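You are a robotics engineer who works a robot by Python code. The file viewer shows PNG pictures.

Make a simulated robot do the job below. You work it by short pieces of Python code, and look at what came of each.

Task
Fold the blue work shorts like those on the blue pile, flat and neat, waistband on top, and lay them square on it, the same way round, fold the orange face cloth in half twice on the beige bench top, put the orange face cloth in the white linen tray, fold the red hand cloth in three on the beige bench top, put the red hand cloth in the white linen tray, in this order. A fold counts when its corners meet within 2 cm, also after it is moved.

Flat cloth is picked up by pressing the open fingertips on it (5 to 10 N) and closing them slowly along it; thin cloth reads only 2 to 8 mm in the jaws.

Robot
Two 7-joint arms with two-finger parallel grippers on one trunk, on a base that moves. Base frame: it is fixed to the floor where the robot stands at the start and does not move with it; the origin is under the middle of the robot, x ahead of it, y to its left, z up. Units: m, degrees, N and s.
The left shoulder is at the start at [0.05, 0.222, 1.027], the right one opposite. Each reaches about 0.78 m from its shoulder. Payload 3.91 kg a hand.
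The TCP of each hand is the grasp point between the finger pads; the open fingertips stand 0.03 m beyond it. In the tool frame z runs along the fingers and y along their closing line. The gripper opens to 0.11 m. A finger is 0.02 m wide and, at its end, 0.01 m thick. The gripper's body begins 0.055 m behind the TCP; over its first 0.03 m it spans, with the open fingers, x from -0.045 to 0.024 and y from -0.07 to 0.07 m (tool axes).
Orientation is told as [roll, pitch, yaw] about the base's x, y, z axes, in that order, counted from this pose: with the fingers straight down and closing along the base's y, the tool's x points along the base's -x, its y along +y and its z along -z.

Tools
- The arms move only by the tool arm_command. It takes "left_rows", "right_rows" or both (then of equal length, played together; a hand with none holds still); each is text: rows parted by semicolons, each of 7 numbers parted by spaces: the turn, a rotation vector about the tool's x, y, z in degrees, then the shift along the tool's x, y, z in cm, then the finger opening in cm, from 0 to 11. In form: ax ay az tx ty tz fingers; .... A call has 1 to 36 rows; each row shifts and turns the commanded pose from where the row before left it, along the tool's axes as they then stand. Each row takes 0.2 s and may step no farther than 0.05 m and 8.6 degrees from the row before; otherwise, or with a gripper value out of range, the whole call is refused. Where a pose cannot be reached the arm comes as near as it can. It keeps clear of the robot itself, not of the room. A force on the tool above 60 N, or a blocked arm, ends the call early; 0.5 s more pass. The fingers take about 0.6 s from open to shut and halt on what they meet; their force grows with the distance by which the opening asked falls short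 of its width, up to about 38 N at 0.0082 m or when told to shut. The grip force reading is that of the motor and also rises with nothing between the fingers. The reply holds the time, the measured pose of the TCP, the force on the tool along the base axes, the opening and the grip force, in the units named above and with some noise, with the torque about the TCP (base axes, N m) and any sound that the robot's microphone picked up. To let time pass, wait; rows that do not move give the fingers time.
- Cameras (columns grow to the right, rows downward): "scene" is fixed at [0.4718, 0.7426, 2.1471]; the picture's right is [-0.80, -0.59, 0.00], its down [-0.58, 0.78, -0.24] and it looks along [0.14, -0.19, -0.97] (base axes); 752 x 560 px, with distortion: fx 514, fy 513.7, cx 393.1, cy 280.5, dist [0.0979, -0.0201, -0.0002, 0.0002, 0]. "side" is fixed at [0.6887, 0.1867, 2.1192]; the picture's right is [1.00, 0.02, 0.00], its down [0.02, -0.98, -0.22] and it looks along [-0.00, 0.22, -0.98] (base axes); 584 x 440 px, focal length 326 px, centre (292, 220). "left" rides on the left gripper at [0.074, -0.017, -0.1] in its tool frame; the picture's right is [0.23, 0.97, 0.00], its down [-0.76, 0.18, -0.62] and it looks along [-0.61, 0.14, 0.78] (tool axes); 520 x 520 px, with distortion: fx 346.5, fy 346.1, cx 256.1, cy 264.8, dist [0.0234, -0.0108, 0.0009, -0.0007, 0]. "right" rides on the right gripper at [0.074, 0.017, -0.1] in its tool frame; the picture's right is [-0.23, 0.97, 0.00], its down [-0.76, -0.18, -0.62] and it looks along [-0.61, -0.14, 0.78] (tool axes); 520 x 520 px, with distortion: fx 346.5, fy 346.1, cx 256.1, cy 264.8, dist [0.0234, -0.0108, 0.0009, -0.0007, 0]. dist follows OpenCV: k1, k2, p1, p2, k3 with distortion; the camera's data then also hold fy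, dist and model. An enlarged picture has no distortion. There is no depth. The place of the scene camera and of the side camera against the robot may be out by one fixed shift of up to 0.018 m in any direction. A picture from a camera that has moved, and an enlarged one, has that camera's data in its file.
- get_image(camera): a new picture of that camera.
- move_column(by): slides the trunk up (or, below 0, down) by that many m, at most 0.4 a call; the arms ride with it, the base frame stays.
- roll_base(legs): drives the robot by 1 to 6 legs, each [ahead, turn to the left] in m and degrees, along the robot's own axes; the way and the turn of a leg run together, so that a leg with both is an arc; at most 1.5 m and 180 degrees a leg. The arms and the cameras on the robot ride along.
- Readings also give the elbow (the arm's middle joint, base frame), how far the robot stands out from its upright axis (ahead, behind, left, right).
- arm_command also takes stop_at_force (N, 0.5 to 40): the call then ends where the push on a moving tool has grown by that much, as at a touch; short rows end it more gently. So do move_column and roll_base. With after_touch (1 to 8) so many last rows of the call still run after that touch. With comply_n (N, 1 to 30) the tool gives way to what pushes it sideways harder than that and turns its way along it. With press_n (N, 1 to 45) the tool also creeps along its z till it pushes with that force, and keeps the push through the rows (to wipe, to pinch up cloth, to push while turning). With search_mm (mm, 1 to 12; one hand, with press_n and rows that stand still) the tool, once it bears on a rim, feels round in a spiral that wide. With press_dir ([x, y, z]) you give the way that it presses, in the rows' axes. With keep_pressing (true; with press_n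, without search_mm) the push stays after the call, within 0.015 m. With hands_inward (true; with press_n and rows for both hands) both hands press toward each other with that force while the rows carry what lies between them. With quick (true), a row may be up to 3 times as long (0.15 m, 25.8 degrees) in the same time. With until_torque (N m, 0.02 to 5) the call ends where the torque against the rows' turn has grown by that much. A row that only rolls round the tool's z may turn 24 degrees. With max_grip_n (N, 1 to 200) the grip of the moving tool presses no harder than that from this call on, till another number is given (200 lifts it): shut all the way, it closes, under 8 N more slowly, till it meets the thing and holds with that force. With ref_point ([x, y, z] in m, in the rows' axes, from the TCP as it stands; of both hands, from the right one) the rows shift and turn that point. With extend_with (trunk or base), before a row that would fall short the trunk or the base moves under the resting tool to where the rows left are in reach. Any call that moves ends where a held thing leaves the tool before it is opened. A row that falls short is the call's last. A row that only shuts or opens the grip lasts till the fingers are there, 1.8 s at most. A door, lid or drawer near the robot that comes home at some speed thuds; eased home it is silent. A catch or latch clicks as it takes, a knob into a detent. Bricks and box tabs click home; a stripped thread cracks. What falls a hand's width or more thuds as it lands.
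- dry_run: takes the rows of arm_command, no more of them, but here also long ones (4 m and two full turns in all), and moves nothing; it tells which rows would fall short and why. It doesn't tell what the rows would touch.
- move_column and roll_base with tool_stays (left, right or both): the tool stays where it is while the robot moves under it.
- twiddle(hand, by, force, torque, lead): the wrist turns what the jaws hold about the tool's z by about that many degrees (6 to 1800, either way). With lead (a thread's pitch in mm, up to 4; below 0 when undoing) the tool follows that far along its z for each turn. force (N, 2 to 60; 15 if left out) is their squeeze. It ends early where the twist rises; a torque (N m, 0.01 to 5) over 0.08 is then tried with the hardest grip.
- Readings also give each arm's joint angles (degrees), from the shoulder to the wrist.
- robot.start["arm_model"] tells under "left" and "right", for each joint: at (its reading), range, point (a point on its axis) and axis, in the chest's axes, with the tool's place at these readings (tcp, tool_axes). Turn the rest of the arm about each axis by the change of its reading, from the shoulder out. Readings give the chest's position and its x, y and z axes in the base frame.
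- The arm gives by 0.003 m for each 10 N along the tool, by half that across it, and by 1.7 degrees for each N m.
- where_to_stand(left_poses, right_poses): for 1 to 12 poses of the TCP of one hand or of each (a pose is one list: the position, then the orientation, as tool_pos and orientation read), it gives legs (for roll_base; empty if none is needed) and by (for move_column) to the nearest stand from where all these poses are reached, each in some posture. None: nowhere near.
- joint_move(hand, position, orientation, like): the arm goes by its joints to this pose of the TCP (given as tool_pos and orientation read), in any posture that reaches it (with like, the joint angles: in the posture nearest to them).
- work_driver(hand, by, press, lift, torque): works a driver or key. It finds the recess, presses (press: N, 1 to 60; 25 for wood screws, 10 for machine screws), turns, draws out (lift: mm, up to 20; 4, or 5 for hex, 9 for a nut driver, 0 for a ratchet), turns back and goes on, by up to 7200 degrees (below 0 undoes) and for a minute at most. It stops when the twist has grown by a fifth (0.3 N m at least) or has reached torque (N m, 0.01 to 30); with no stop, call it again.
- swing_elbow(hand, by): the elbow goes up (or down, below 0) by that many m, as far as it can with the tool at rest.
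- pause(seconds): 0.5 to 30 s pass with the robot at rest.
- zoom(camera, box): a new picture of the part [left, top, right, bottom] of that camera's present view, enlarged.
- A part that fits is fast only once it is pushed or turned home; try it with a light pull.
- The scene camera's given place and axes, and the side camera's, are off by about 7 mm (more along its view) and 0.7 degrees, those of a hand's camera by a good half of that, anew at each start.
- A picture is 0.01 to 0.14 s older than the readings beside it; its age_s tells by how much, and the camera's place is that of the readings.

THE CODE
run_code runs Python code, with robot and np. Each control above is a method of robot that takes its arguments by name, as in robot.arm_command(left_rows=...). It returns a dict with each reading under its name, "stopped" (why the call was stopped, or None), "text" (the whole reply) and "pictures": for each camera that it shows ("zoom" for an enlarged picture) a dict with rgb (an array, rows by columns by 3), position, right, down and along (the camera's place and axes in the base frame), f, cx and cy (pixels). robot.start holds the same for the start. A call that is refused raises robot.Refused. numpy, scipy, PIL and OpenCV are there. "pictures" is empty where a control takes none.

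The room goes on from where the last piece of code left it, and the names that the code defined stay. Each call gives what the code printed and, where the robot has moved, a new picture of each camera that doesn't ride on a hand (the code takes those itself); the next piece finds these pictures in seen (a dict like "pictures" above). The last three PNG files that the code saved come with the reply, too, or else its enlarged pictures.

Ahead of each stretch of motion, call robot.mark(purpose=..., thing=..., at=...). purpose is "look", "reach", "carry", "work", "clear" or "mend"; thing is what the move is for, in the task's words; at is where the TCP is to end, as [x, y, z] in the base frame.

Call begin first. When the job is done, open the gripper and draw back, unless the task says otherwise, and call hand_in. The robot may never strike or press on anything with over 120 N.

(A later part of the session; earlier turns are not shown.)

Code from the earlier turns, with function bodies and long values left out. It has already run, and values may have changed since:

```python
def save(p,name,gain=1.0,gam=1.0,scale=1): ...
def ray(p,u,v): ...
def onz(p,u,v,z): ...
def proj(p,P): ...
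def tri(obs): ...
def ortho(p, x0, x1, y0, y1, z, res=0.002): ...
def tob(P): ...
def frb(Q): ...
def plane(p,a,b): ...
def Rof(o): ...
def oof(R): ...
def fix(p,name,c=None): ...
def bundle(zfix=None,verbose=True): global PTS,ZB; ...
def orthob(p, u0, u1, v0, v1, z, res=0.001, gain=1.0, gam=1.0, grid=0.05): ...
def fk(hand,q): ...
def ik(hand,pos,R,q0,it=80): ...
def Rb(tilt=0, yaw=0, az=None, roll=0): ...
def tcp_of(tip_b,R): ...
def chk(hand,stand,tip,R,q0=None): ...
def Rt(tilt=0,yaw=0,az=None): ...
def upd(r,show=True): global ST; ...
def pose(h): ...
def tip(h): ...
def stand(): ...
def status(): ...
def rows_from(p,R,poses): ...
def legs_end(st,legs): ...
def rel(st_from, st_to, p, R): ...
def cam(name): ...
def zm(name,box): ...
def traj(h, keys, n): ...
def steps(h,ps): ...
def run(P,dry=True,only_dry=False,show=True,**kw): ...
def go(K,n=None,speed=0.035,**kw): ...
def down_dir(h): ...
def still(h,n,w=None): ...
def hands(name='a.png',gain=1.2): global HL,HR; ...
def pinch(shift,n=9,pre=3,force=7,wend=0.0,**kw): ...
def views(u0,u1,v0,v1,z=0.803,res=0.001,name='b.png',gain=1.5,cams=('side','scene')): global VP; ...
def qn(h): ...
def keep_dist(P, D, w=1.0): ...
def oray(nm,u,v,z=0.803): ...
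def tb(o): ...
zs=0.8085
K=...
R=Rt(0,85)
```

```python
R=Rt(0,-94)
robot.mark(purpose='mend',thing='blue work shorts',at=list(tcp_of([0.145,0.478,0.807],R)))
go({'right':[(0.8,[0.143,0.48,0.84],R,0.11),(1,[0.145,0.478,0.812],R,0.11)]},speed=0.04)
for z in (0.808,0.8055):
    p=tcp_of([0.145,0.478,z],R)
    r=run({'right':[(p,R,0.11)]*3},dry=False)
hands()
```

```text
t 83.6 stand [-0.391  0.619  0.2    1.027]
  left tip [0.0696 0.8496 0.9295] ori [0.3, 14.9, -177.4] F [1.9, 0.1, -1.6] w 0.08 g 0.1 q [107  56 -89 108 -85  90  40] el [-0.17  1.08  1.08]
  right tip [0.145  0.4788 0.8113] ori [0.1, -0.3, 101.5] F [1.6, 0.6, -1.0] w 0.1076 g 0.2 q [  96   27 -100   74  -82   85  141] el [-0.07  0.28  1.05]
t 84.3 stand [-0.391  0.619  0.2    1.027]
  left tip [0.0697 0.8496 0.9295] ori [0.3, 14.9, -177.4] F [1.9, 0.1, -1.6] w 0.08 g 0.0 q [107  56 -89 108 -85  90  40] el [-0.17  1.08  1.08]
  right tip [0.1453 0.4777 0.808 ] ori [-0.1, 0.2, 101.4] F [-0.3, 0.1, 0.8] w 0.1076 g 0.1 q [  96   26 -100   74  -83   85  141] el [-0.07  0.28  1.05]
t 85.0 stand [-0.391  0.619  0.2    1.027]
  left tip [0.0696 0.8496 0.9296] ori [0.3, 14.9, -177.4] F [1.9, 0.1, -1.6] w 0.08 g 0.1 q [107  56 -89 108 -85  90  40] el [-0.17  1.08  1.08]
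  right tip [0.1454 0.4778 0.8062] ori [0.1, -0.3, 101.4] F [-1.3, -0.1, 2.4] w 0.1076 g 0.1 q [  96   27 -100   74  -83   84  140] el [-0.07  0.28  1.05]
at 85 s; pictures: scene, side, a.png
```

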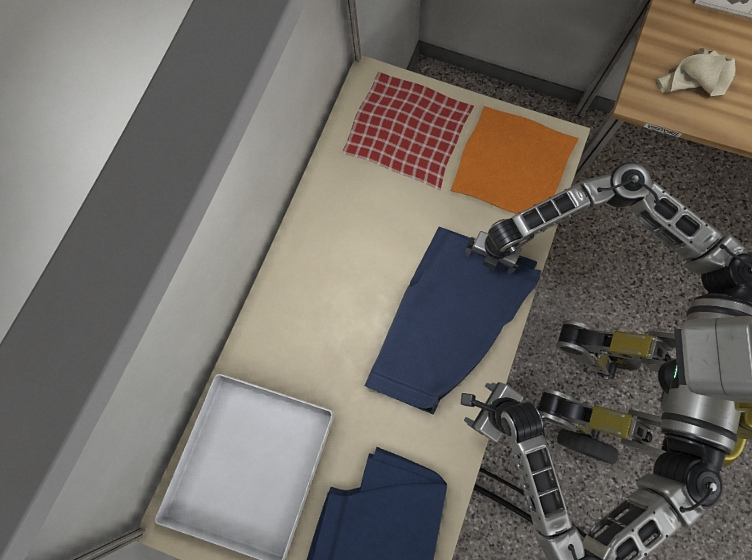

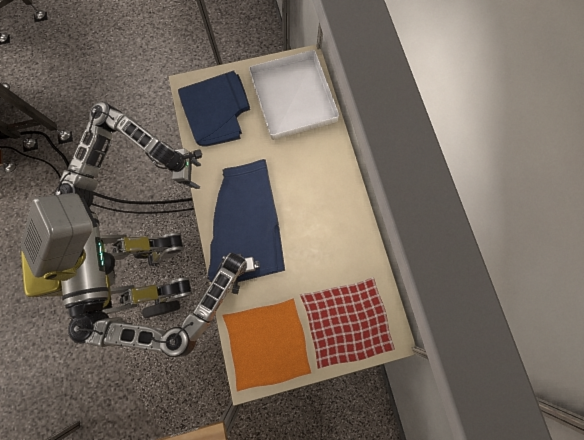

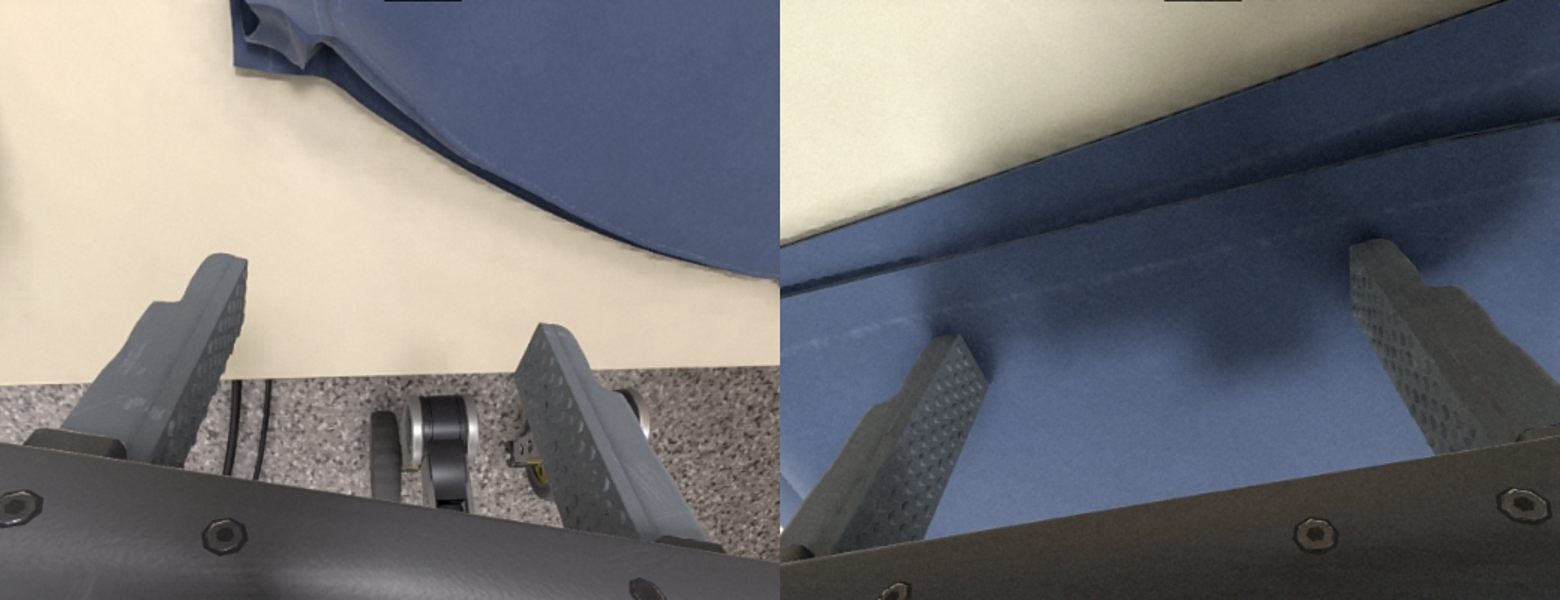

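```python
HR0=HR
go({'right':[(1,[0.158,0.470,0.8057],Rt(0,-92),0.11)]},n=4)
hands();views(-0.03,0.45,0.36,0.98,res=0.0008)
```

```text
t 86.1 stand [-0.391  0.619  0.2    1.027]
  left tip [0.0695 0.8498 0.9296] ori [0.3, 14.9, -177.4] F [1.9, 0.0, -1.7] w 0.08 g 0.1 q [107  56 -89 108 -85  90  40] el [-0.17  1.08  1.08]
  right tip [0.1572 0.4707 0.8054] ori [0.0, 0.1, 103.1] F [-3.7, 1.9, 2.0] w 0.1076 g 0.2 q [  95   26 -100   70  -83   85  136] el [-0.06  0.29  1.05]
at 86 s; pictures: scene, side, a.png, b.png
```

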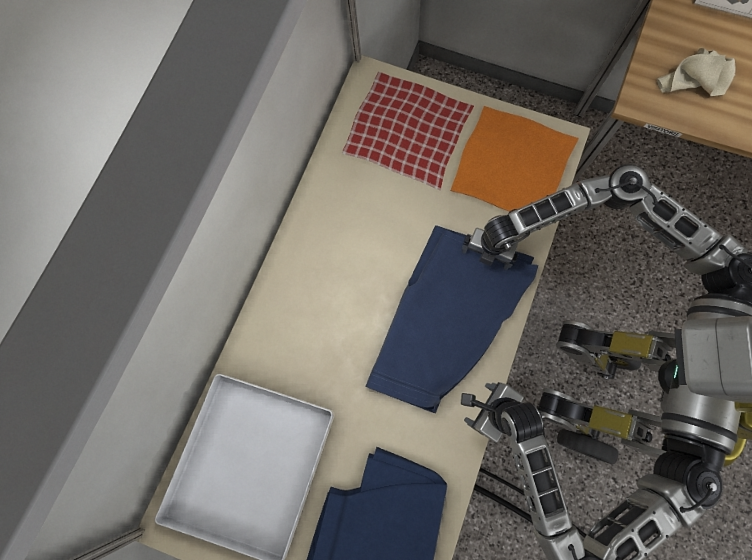

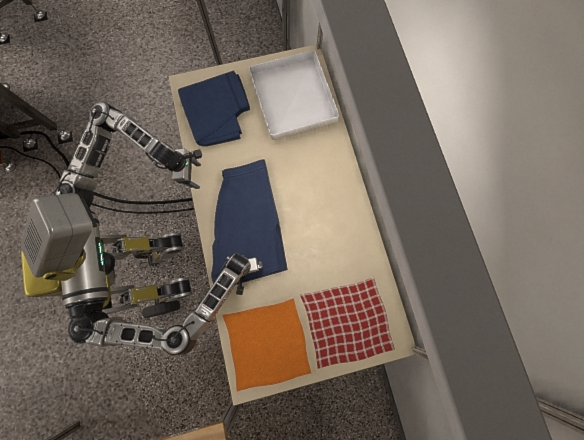

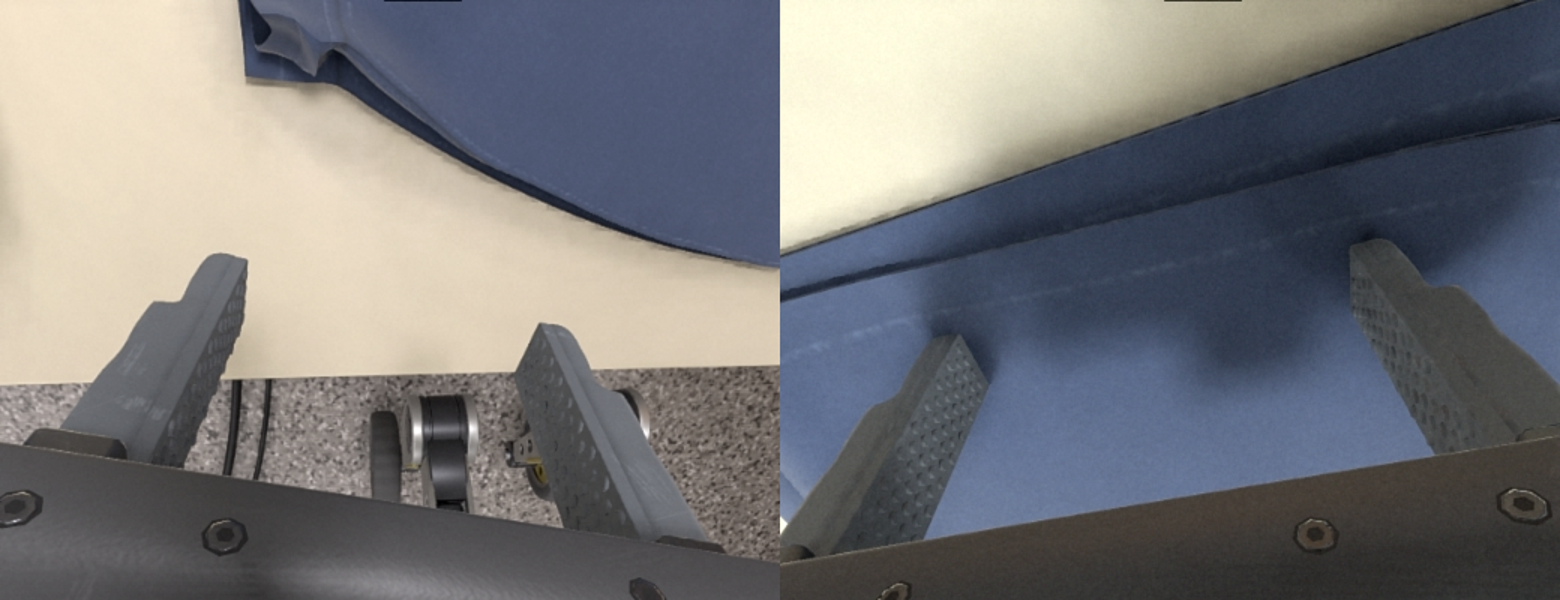

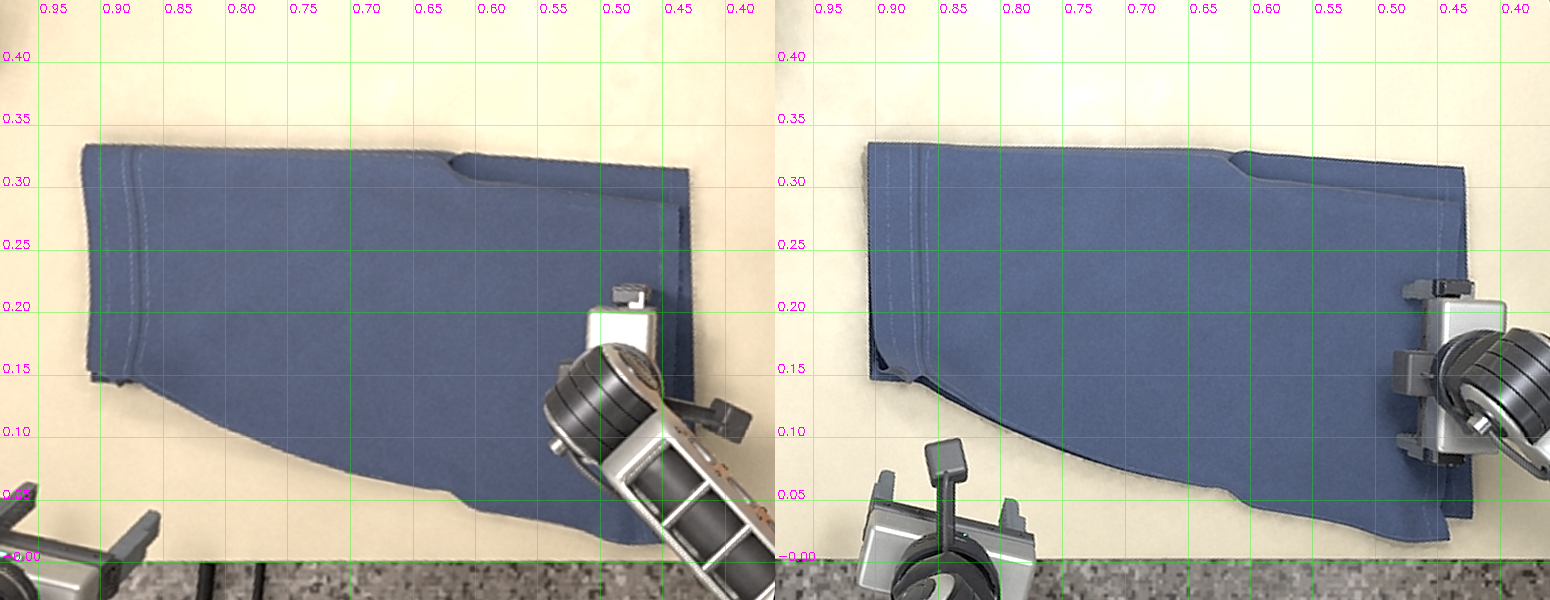

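```python
hr=fix(HR,'right')
for u,v in [(780,250),(1150,125),(1520,0),(780,300),(1150,205),(1560,118)]:
    print(tob(onz(hr,(u-780)/1.5,v/1.5,0.805)))
Rp=Rt(0,-90);Rd=Rt(36,-25)
PIN=np.array([0.072,0.4225,0.808]);DR=np.array([0.245,0.535,0.8165])
print(chk('right',stand(),PIN,Rp,qn('right')),chk('left',stand(),DR+[0.03,-0.005,0],Rd,qn('left')))
K={'right':[(0.2,[0.15,0.465,0.83],Rt(0,-92),0.11),(0.7,PIN+[0.003,0,0.025],Rp,0.04),(1,PIN,Rp,0.04)],
   'left':[(0.3,[0.13,0.76,0.91],Rt(22,-17),0.06),(0.8,DR+[-0.01,0.01,0.03],Rd,0.025),(1,DR,Rd,0.025)]}
robot.mark(purpose='mend',thing='blue work shorts',at=list(tcp_of(DR,Rd)))
go(K,n=14)
r=run({'right':still('right',5)},dry=False,press_n=8,keep_pressing=True)
hands()
```

```text
[0.242  0.4247 0.805 ]
[0.1432 0.4221 0.805 ]
[0.0673 0.4206 0.805 ]
[0.252  0.4366 0.805 ]
[0.1482 0.4389 0.805 ]
[0.0559 0.4453 0.805 ]
(array([  98.,   44., -101.,   98.,  -85.,   84.,  143.]), np.float64(0.0), array([-0.1147,  0.2039,  1.0557])) (array([  88.,   -7.,  -93.,   41., -106.,   54.,   29.]), np.float64(0.0), array([-0.0493,  0.7851,  1.0131]))
Traceback (most recent call last):
  File "code36", line 10, in <module>
    go(K,n=14)
    ~~^^^^^^^^
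  File "code17", line 33, in go
    return run({h:traj(h,k,n) for h,k in K.items()},**kw)
  File "code17", line 25, in run
    r=robot.arm_command(**rows,**kw)
Refused: row 7 steps farther than a row can; nothing moved
at 86 s; pictures: scene, side
```

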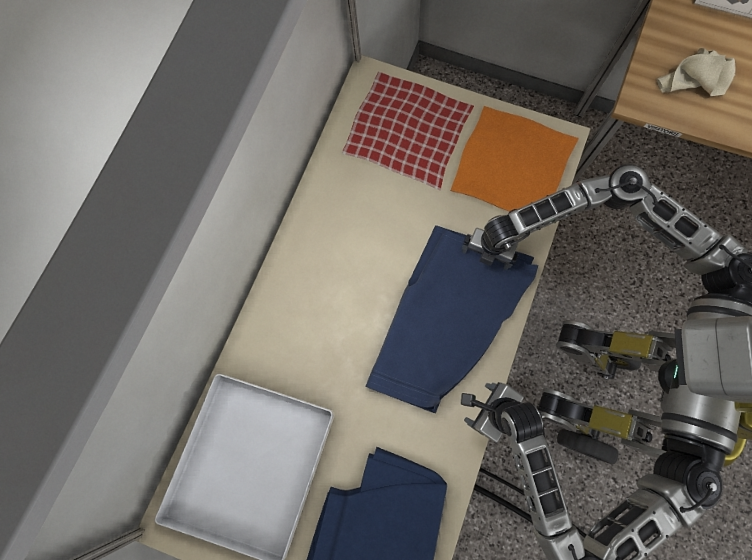

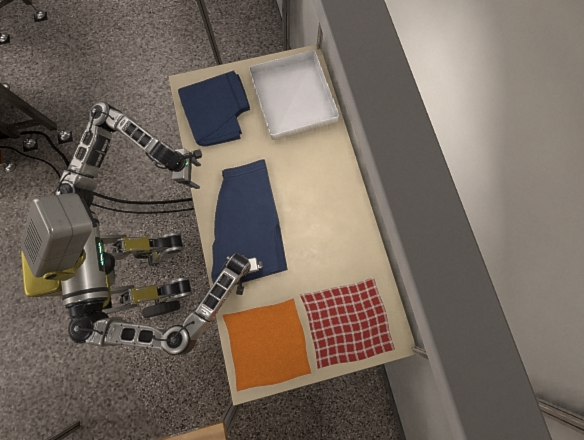

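```python
go(K,speed=0.042)
r=run({'right':still('right',5)},dry=False,press_n=8,keep_pressing=True)
hands()
```

```text
t 90.3 stand [-0.391  0.619  0.2    1.027]
  left tip [0.2455 0.535  0.8156] ori [0.0, 35.8, 170.5] F [1.5, 0.7, 0.7] w 0.026 g 0.0 q [  89   -1  -96   56 -110   55   40] el [-0.04  0.82  1.02]
  right tip [0.0725 0.4211 0.8072] ori [-0.1, 0.1, 105.6] F [1.3, 1.7, 2.4] w 0.0403 g 0.1 q [  99   44 -102   98  -85   84  143] el [-0.11  0.2   1.06]
t 91.6 stand [-0.391  0.619  0.2    1.027]
  left tip [0.2453 0.5352 0.8166] ori [0.0, 35.9, 170.5] F [1.4, 0.6, 0.8] w 0.026 g 0.1 q [  89   -1  -96   57 -110   55   40] el [-0.04  0.82  1.02]
  right tip [0.0727 0.4213 0.8028] ori [-0.3, 0.0, 105.6] F [0.3, -0.2, 7.0] w 0.0403 g 0.1 q [  98   44 -102   98  -85   83  143] el [-0.11  0.2   1.06]
at 92 s; pictures: scene, side, a.png
```

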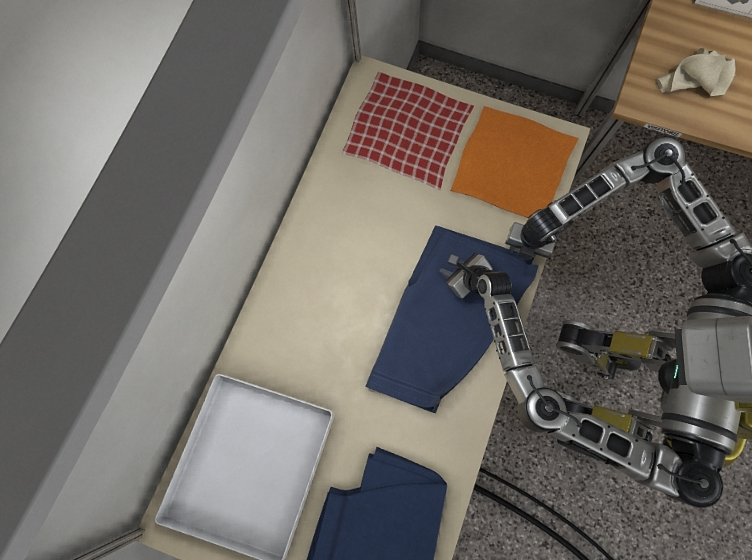

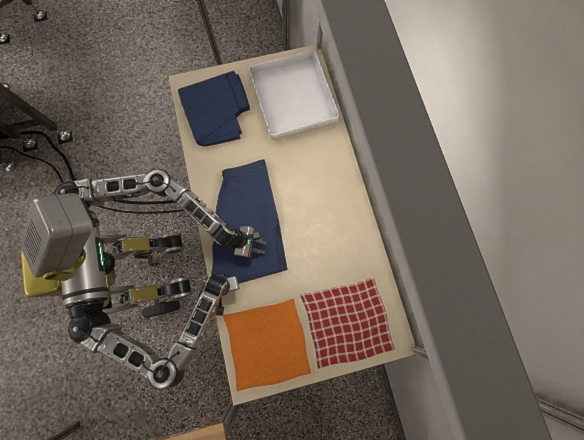

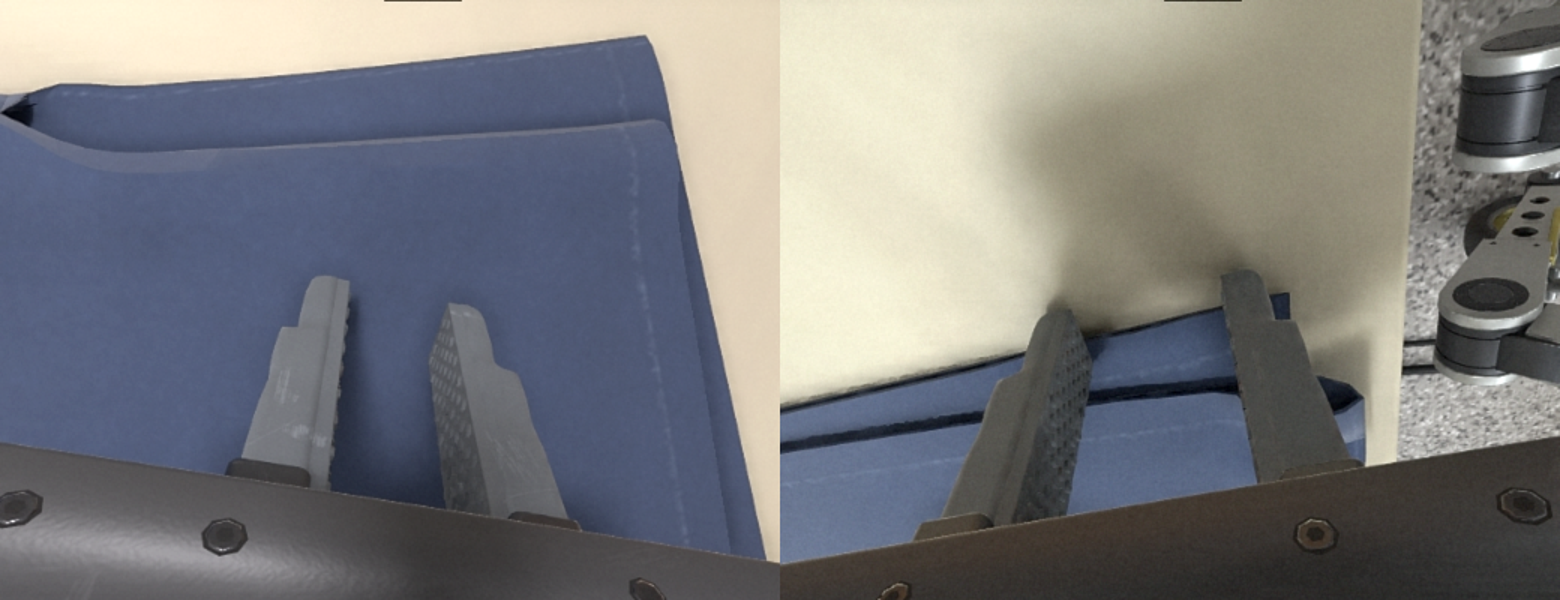

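```python
go({'left':[(1,[0.245,0.535,0.8105],Rd,0.025)]},n=3)
go({'left':[(1,[0.259,0.533,0.8103],Rd,0.025)]},n=4)
hands()
```

```text
t 92.8 stand [-0.392  0.619  0.2    1.027]
  left tip [0.2449 0.5356 0.8105] ori [0.0, 35.9, 170.5] F [1.9, 0.4, 0.2] w 0.023 g 0.0 q [  89   -1  -96   57 -110   55   40] el [-0.05  0.82  1.02]
  right tip [0.0728 0.4213 0.8027] ori [-0.3, 0.0, 105.6] F [0.0, -0.5, 8.5] w 0.0403 g 0.1 q [  98   44 -102   98  -85   83  143] el [-0.11  0.2   1.06]
t 95.5 stand [-0.392  0.619  0.2    1.027]
  left tip [0.2593 0.5318 0.81  ] ori [-0.1, 36.1, 170.3] F [-0.2, 1.2, 0.1] w 0.023 g 0.5 q [  88   -4  -96   50 -108   54   36] el [-0.05  0.8   1.01]
  right tip [0.0728 0.4213 0.8028] ori [-0.3, 0.0, 105.6] F [0.4, -0.6, 8.3] w 0.0403 g 0.1 q [  98   44 -102   98  -85   83  143] el [-0.11  0.2   1.06]
at 96 s; pictures: scene, side, a.png
```

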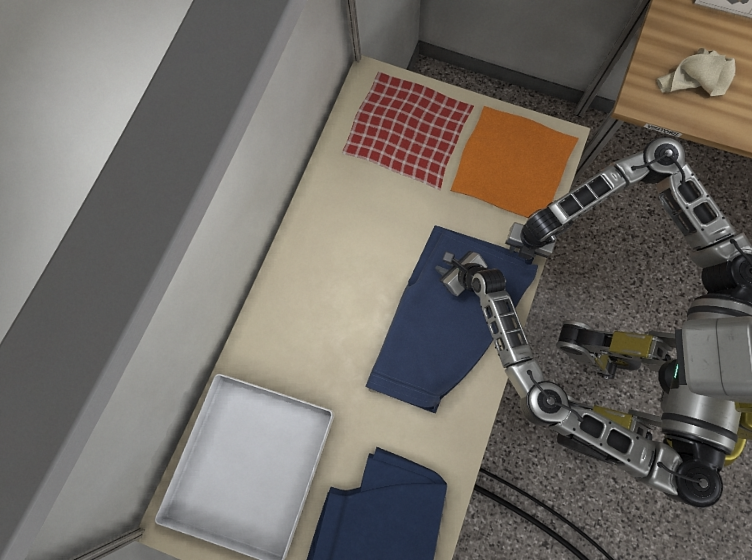

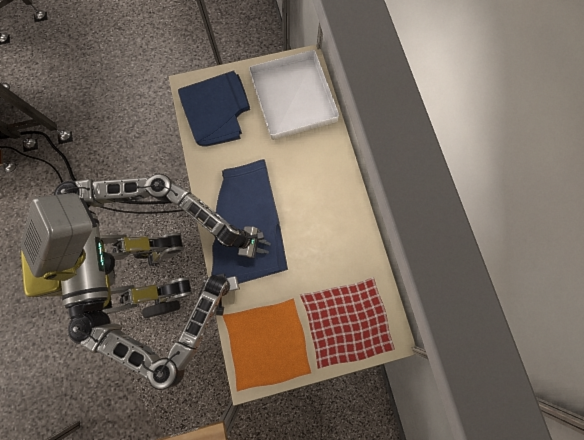

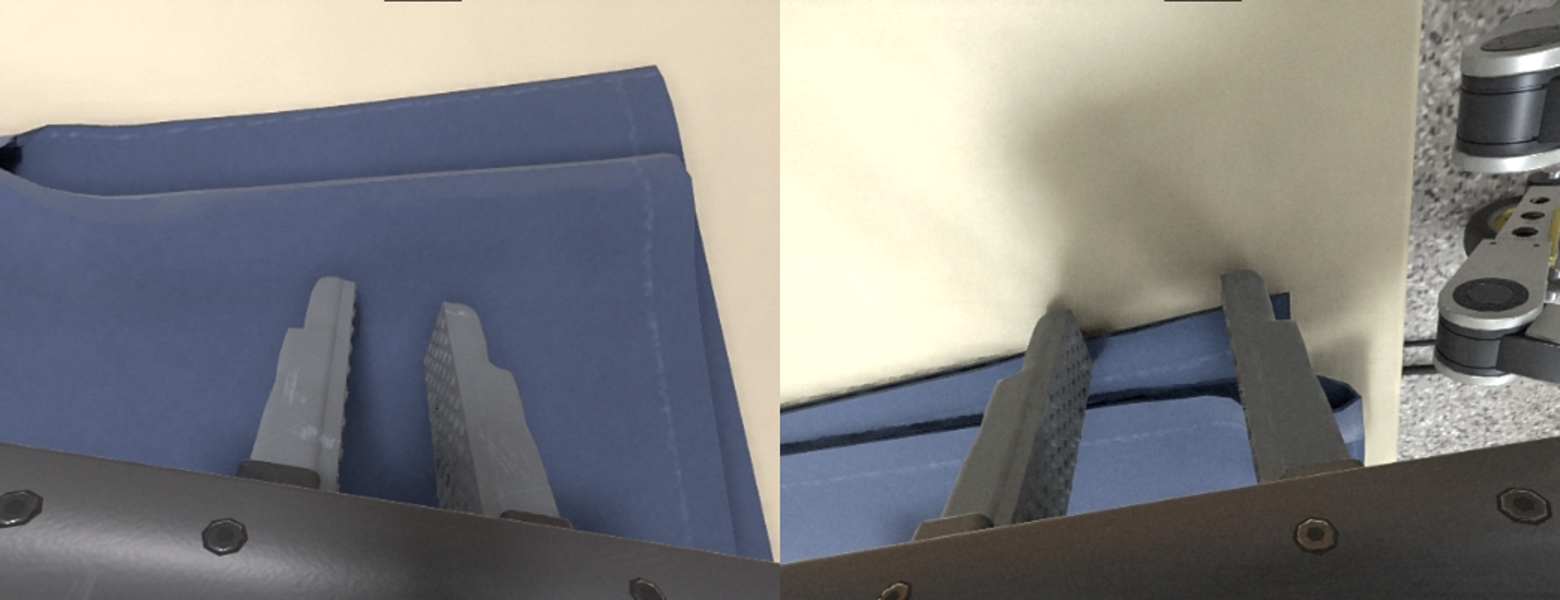

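```python
go({'left':[(1,[0.259,0.532,0.8072],Rd,0.023)]},n=2)
go({'left':[(1,[0.272,0.530,0.8072],Rd,0.023)]},n=4)
hands()
```

```text
t 96.1 stand [-0.392  0.619  0.2    1.027]
  left tip [0.2589 0.5318 0.809 ] ori [-0.1, 36.3, 170.3] F [0.8, 1.0, 2.9] w 0.023 g 0.8 q [  88   -4  -96   50 -108   53   36] el [-0.05  0.8   1.01]
  right tip [0.0727 0.4214 0.8028] ori [-0.3, 0.0, 105.6] F [0.6, -0.5, 7.8] w 0.0403 g 0.0 q [  98   44 -102   98  -85   83  143] el [-0.11  0.2   1.06]
t 97.3 stand [-0.392  0.619  0.2    1.027]
  left tip [0.2711 0.5301 0.8087] ori [0.3, 36.1, 170.4] F [-2.8, 0.0, 4.1] w 0.023 g 0.2 q [  87   -6  -94   42 -106   53   30] el [-0.05  0.79  1.01]
  right tip [0.0728 0.4216 0.8028] ori [-0.4, 0.0, 105.6] F [1.1, -0.2, 7.8] w 0.0405 g 0.7 q [  98   44 -102   98  -85   83  143] el [-0.11  0.2   1.06]
at 97 s; pictures: scene, side, a.png
```

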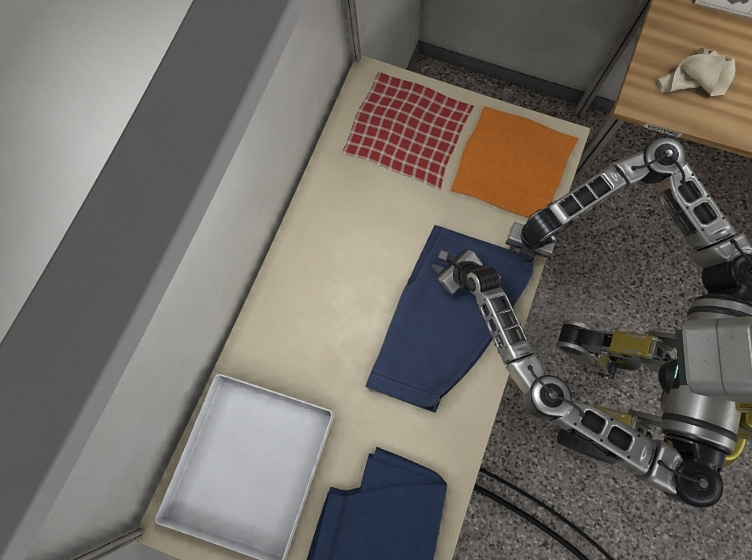

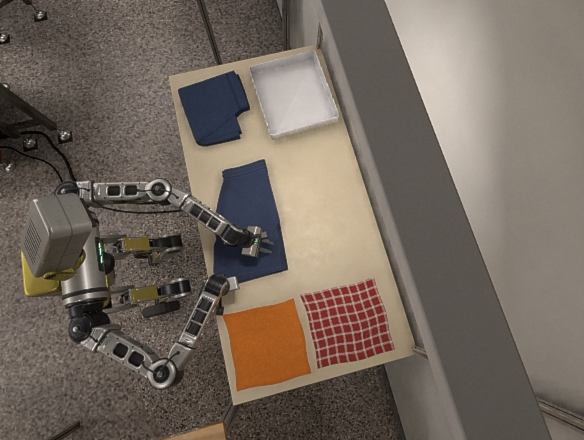

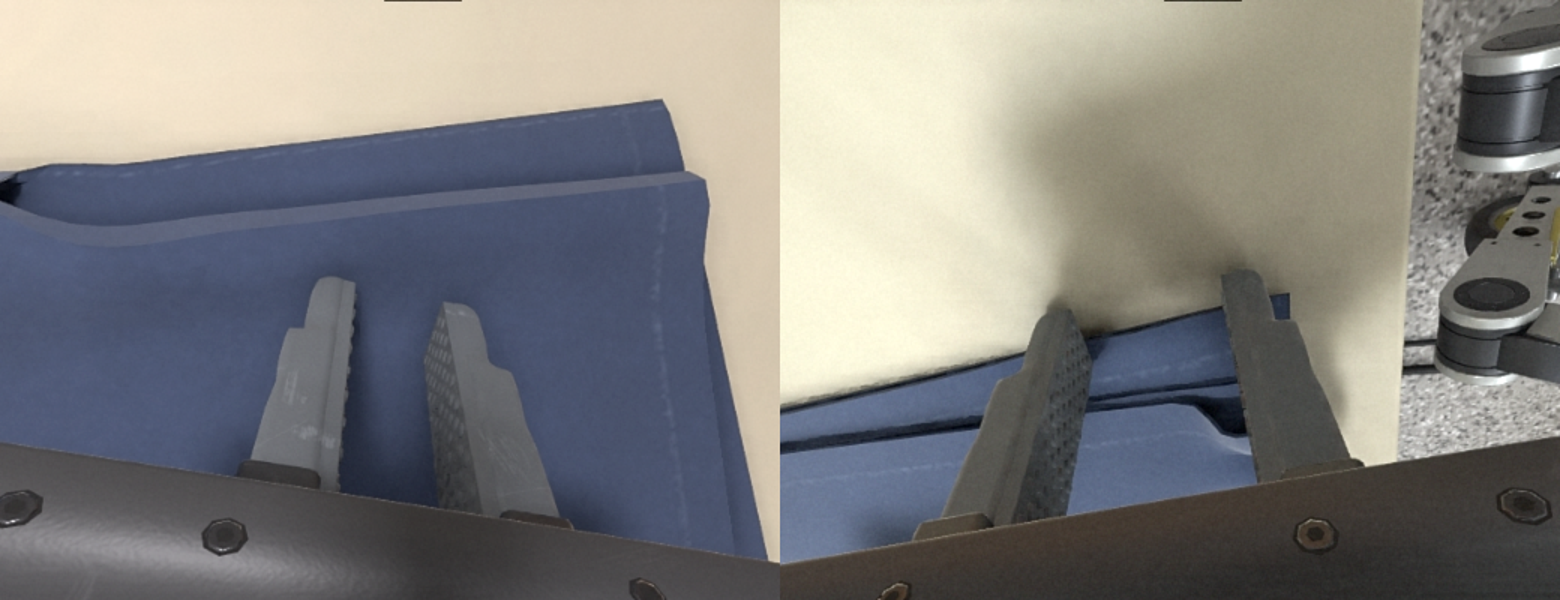

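```python
hl=fix(HL,'left')
for nm,u,v,z in [('up',100,226,0.811),('up',400,198,0.811),('up',550,185,0.811),('up',700,172,0.811),('lo',120,165,0.803),('lo',400,132,0.803),('lo',662,99,0.803)]:
    print(nm,tob(onz(hl,u/1.5,v/1.5,z)))
for t,a_ in((48,-25),(52,-25),(50,-28)):
    print(chk('left',stand(),[0.32,0.50,0.811],Rt(t,a_),qn('left')))
views(-0.03,0.45,0.36,0.98,res=0.0008)
```

```text
up [0.3111 0.5981 0.811 ]
up [0.3019 0.5195 0.811 ]
up [0.2963 0.4756 0.811 ]
up [0.2901 0.4284 0.811 ]
lo [0.3283 0.5908 0.803 ]
lo [0.3222 0.5129 0.803 ]
lo [0.3158 0.4295 0.803 ]
(array([  83.,  -21.,  -91.,   15., -106.,   37.,   18.]), np.float64(0.0003), array([-0.0729,  0.7192,  0.9911]))
(array([  83.,  -14.,  -96.,   28., -115.,   34.,   33.]), np.float64(0.0003), array([-0.0611,  0.7511,  0.9882]))
(array([  82.,  -16.,  -92.,   23., -108.,   35.,   19.]), np.float64(0.0001), array([-0.0637,  0.7434,  0.988 ]))
at 97 s; pictures: b.png
```

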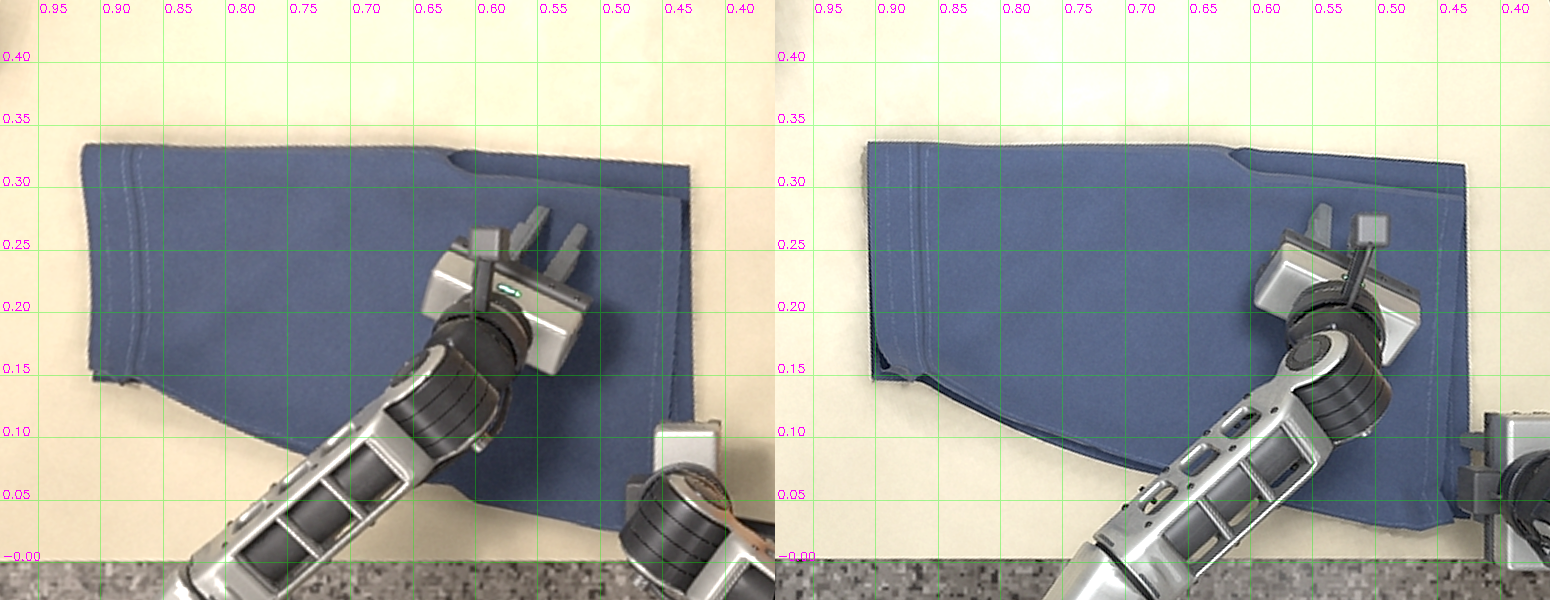

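```python
Rd2=Rt(52,-24)
go({'left':[(0.3,[0.274,0.525,0.824],Rt(40,-25),0.02),(0.75,[0.297,0.499,0.823],Rd2,0.004),(1,[0.298,0.498,0.8092],Rd2,0.004)]},n=7)
hands('c.png')
go({'left':[(1,[0.318,0.497,0.8092],Rd2,0.004)]},n=5)
hands()
```

```text
t 99.1 stand [-0.392  0.619  0.2    1.027]
  left tip [0.2993 0.4979 0.8101] ori [-0.3, 52.2, 171.2] F [-0.2, 0.3, 9.6] w 0.0039 g 0.0 q [  84   -9 -100   42 -124   37   48] el [-0.05  0.78  0.99]
  right tip [0.0727 0.4216 0.8028] ori [-0.4, 0.0, 105.6] F [1.7, 0.2, 6.8] w 0.0403 g 0.3 q [  98   44 -102   98  -85   83  143] el [-0.11  0.2   1.06]
t 100.4 stand [-0.392  0.619  0.2    1.027]
  left tip [0.317  0.4956 0.8099] ori [-0.2, 52.2, 171.1] F [-3.2, -0.3, 8.4] w 0.0039 g 0.0 q [  82  -15  -97   28 -117   34   35] el [-0.06  0.75  0.99]
  right tip [0.0727 0.4219 0.8028] ori [-0.5, 0.0, 105.6] F [2.8, -0.2, 8.3] w 0.0405 g 0.2 q [  98   44 -102   98  -85   83  143] el [-0.11  0.2   1.06]
at 100 s; pictures: scene, side, c.png, a.png
```

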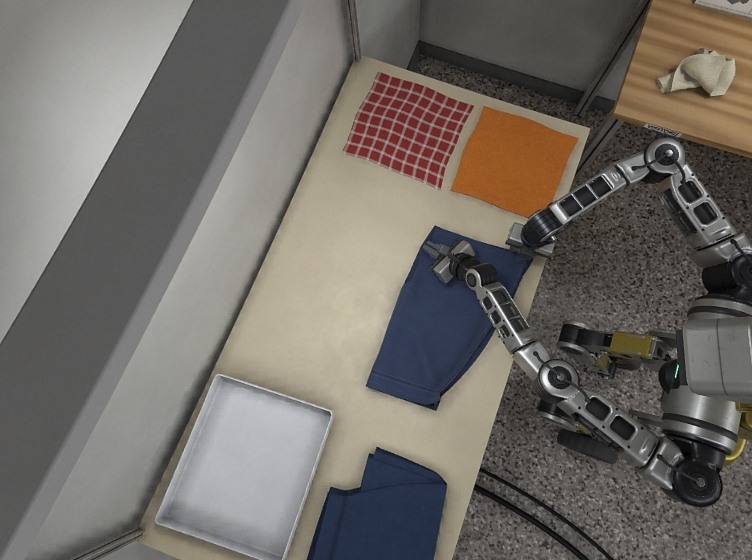

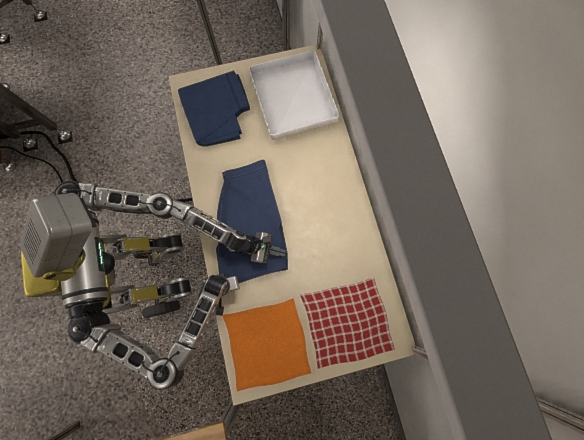

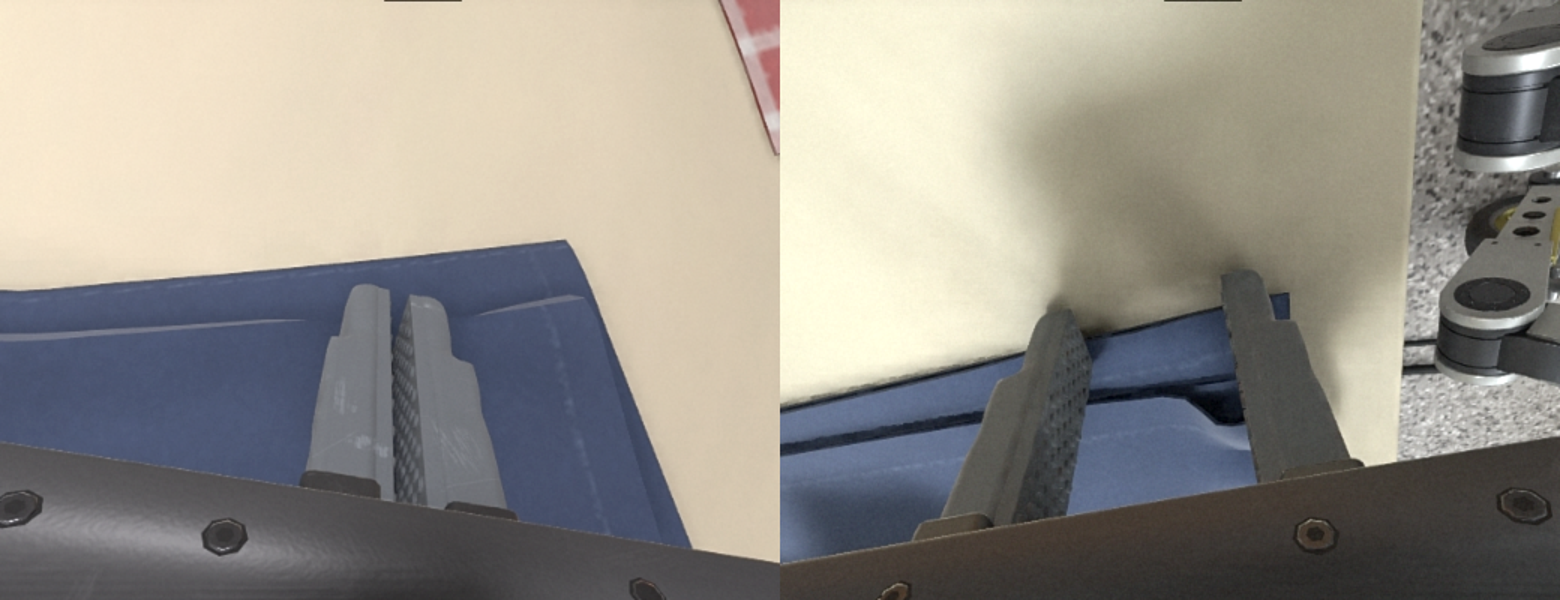

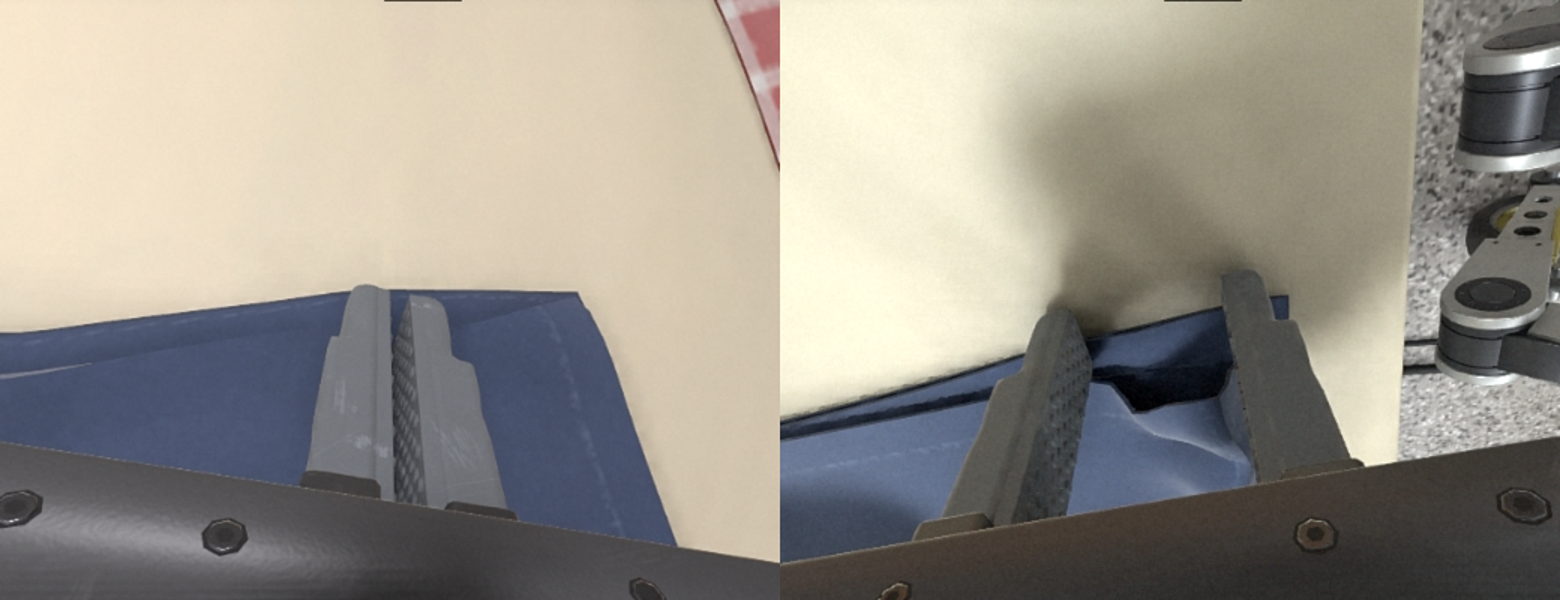

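```python
robot.mark(purpose='clear',thing='blue work shorts',at=list(tcp_of([0.03,0.58,0.93],Rt(10,-20))))
K={'left':[(0.15,[0.312,0.50,0.84],Rd2,0.004),(0.5,[0.22,0.70,0.91],Rt(40,-15),0.03),(1,[0.10,0.96,0.95],Rt(25,0),0.06)],
   'right':[(0.15,[0.0727,0.42,0.83],Rp,0.04),(0.5,[0.05,0.44,0.89],Rt(3,-60),0.05),(1,[0.02,0.56,0.93],Rt(15,-10),0.06)]}
go(K,speed=0.045)
hands();views(-0.03,0.45,0.36,0.98,res=0.0008)
```

```text
t 105.5 stand [-0.391  0.619  0.2    1.027]
  left tip [0.1012 0.9612 0.9479] ori [-0.1, 24.4, -164.8] F [2.4, -0.2, -0.9] w 0.0591 g 0.2 q [113  69 -95 104 -92  84  35] el [-0.22  1.11  1.08]
  right tip [0.0203 0.5598 0.9253] ori [0.3, 14.6, -174.6] F [-0.1, -1.4, 0.2] w 0.0598 g 0.1 q [111  26 -91 110 -84  92  94] el [-0.08  0.29  1.12]
at 105 s; pictures: scene, side, a.png, b.png
```

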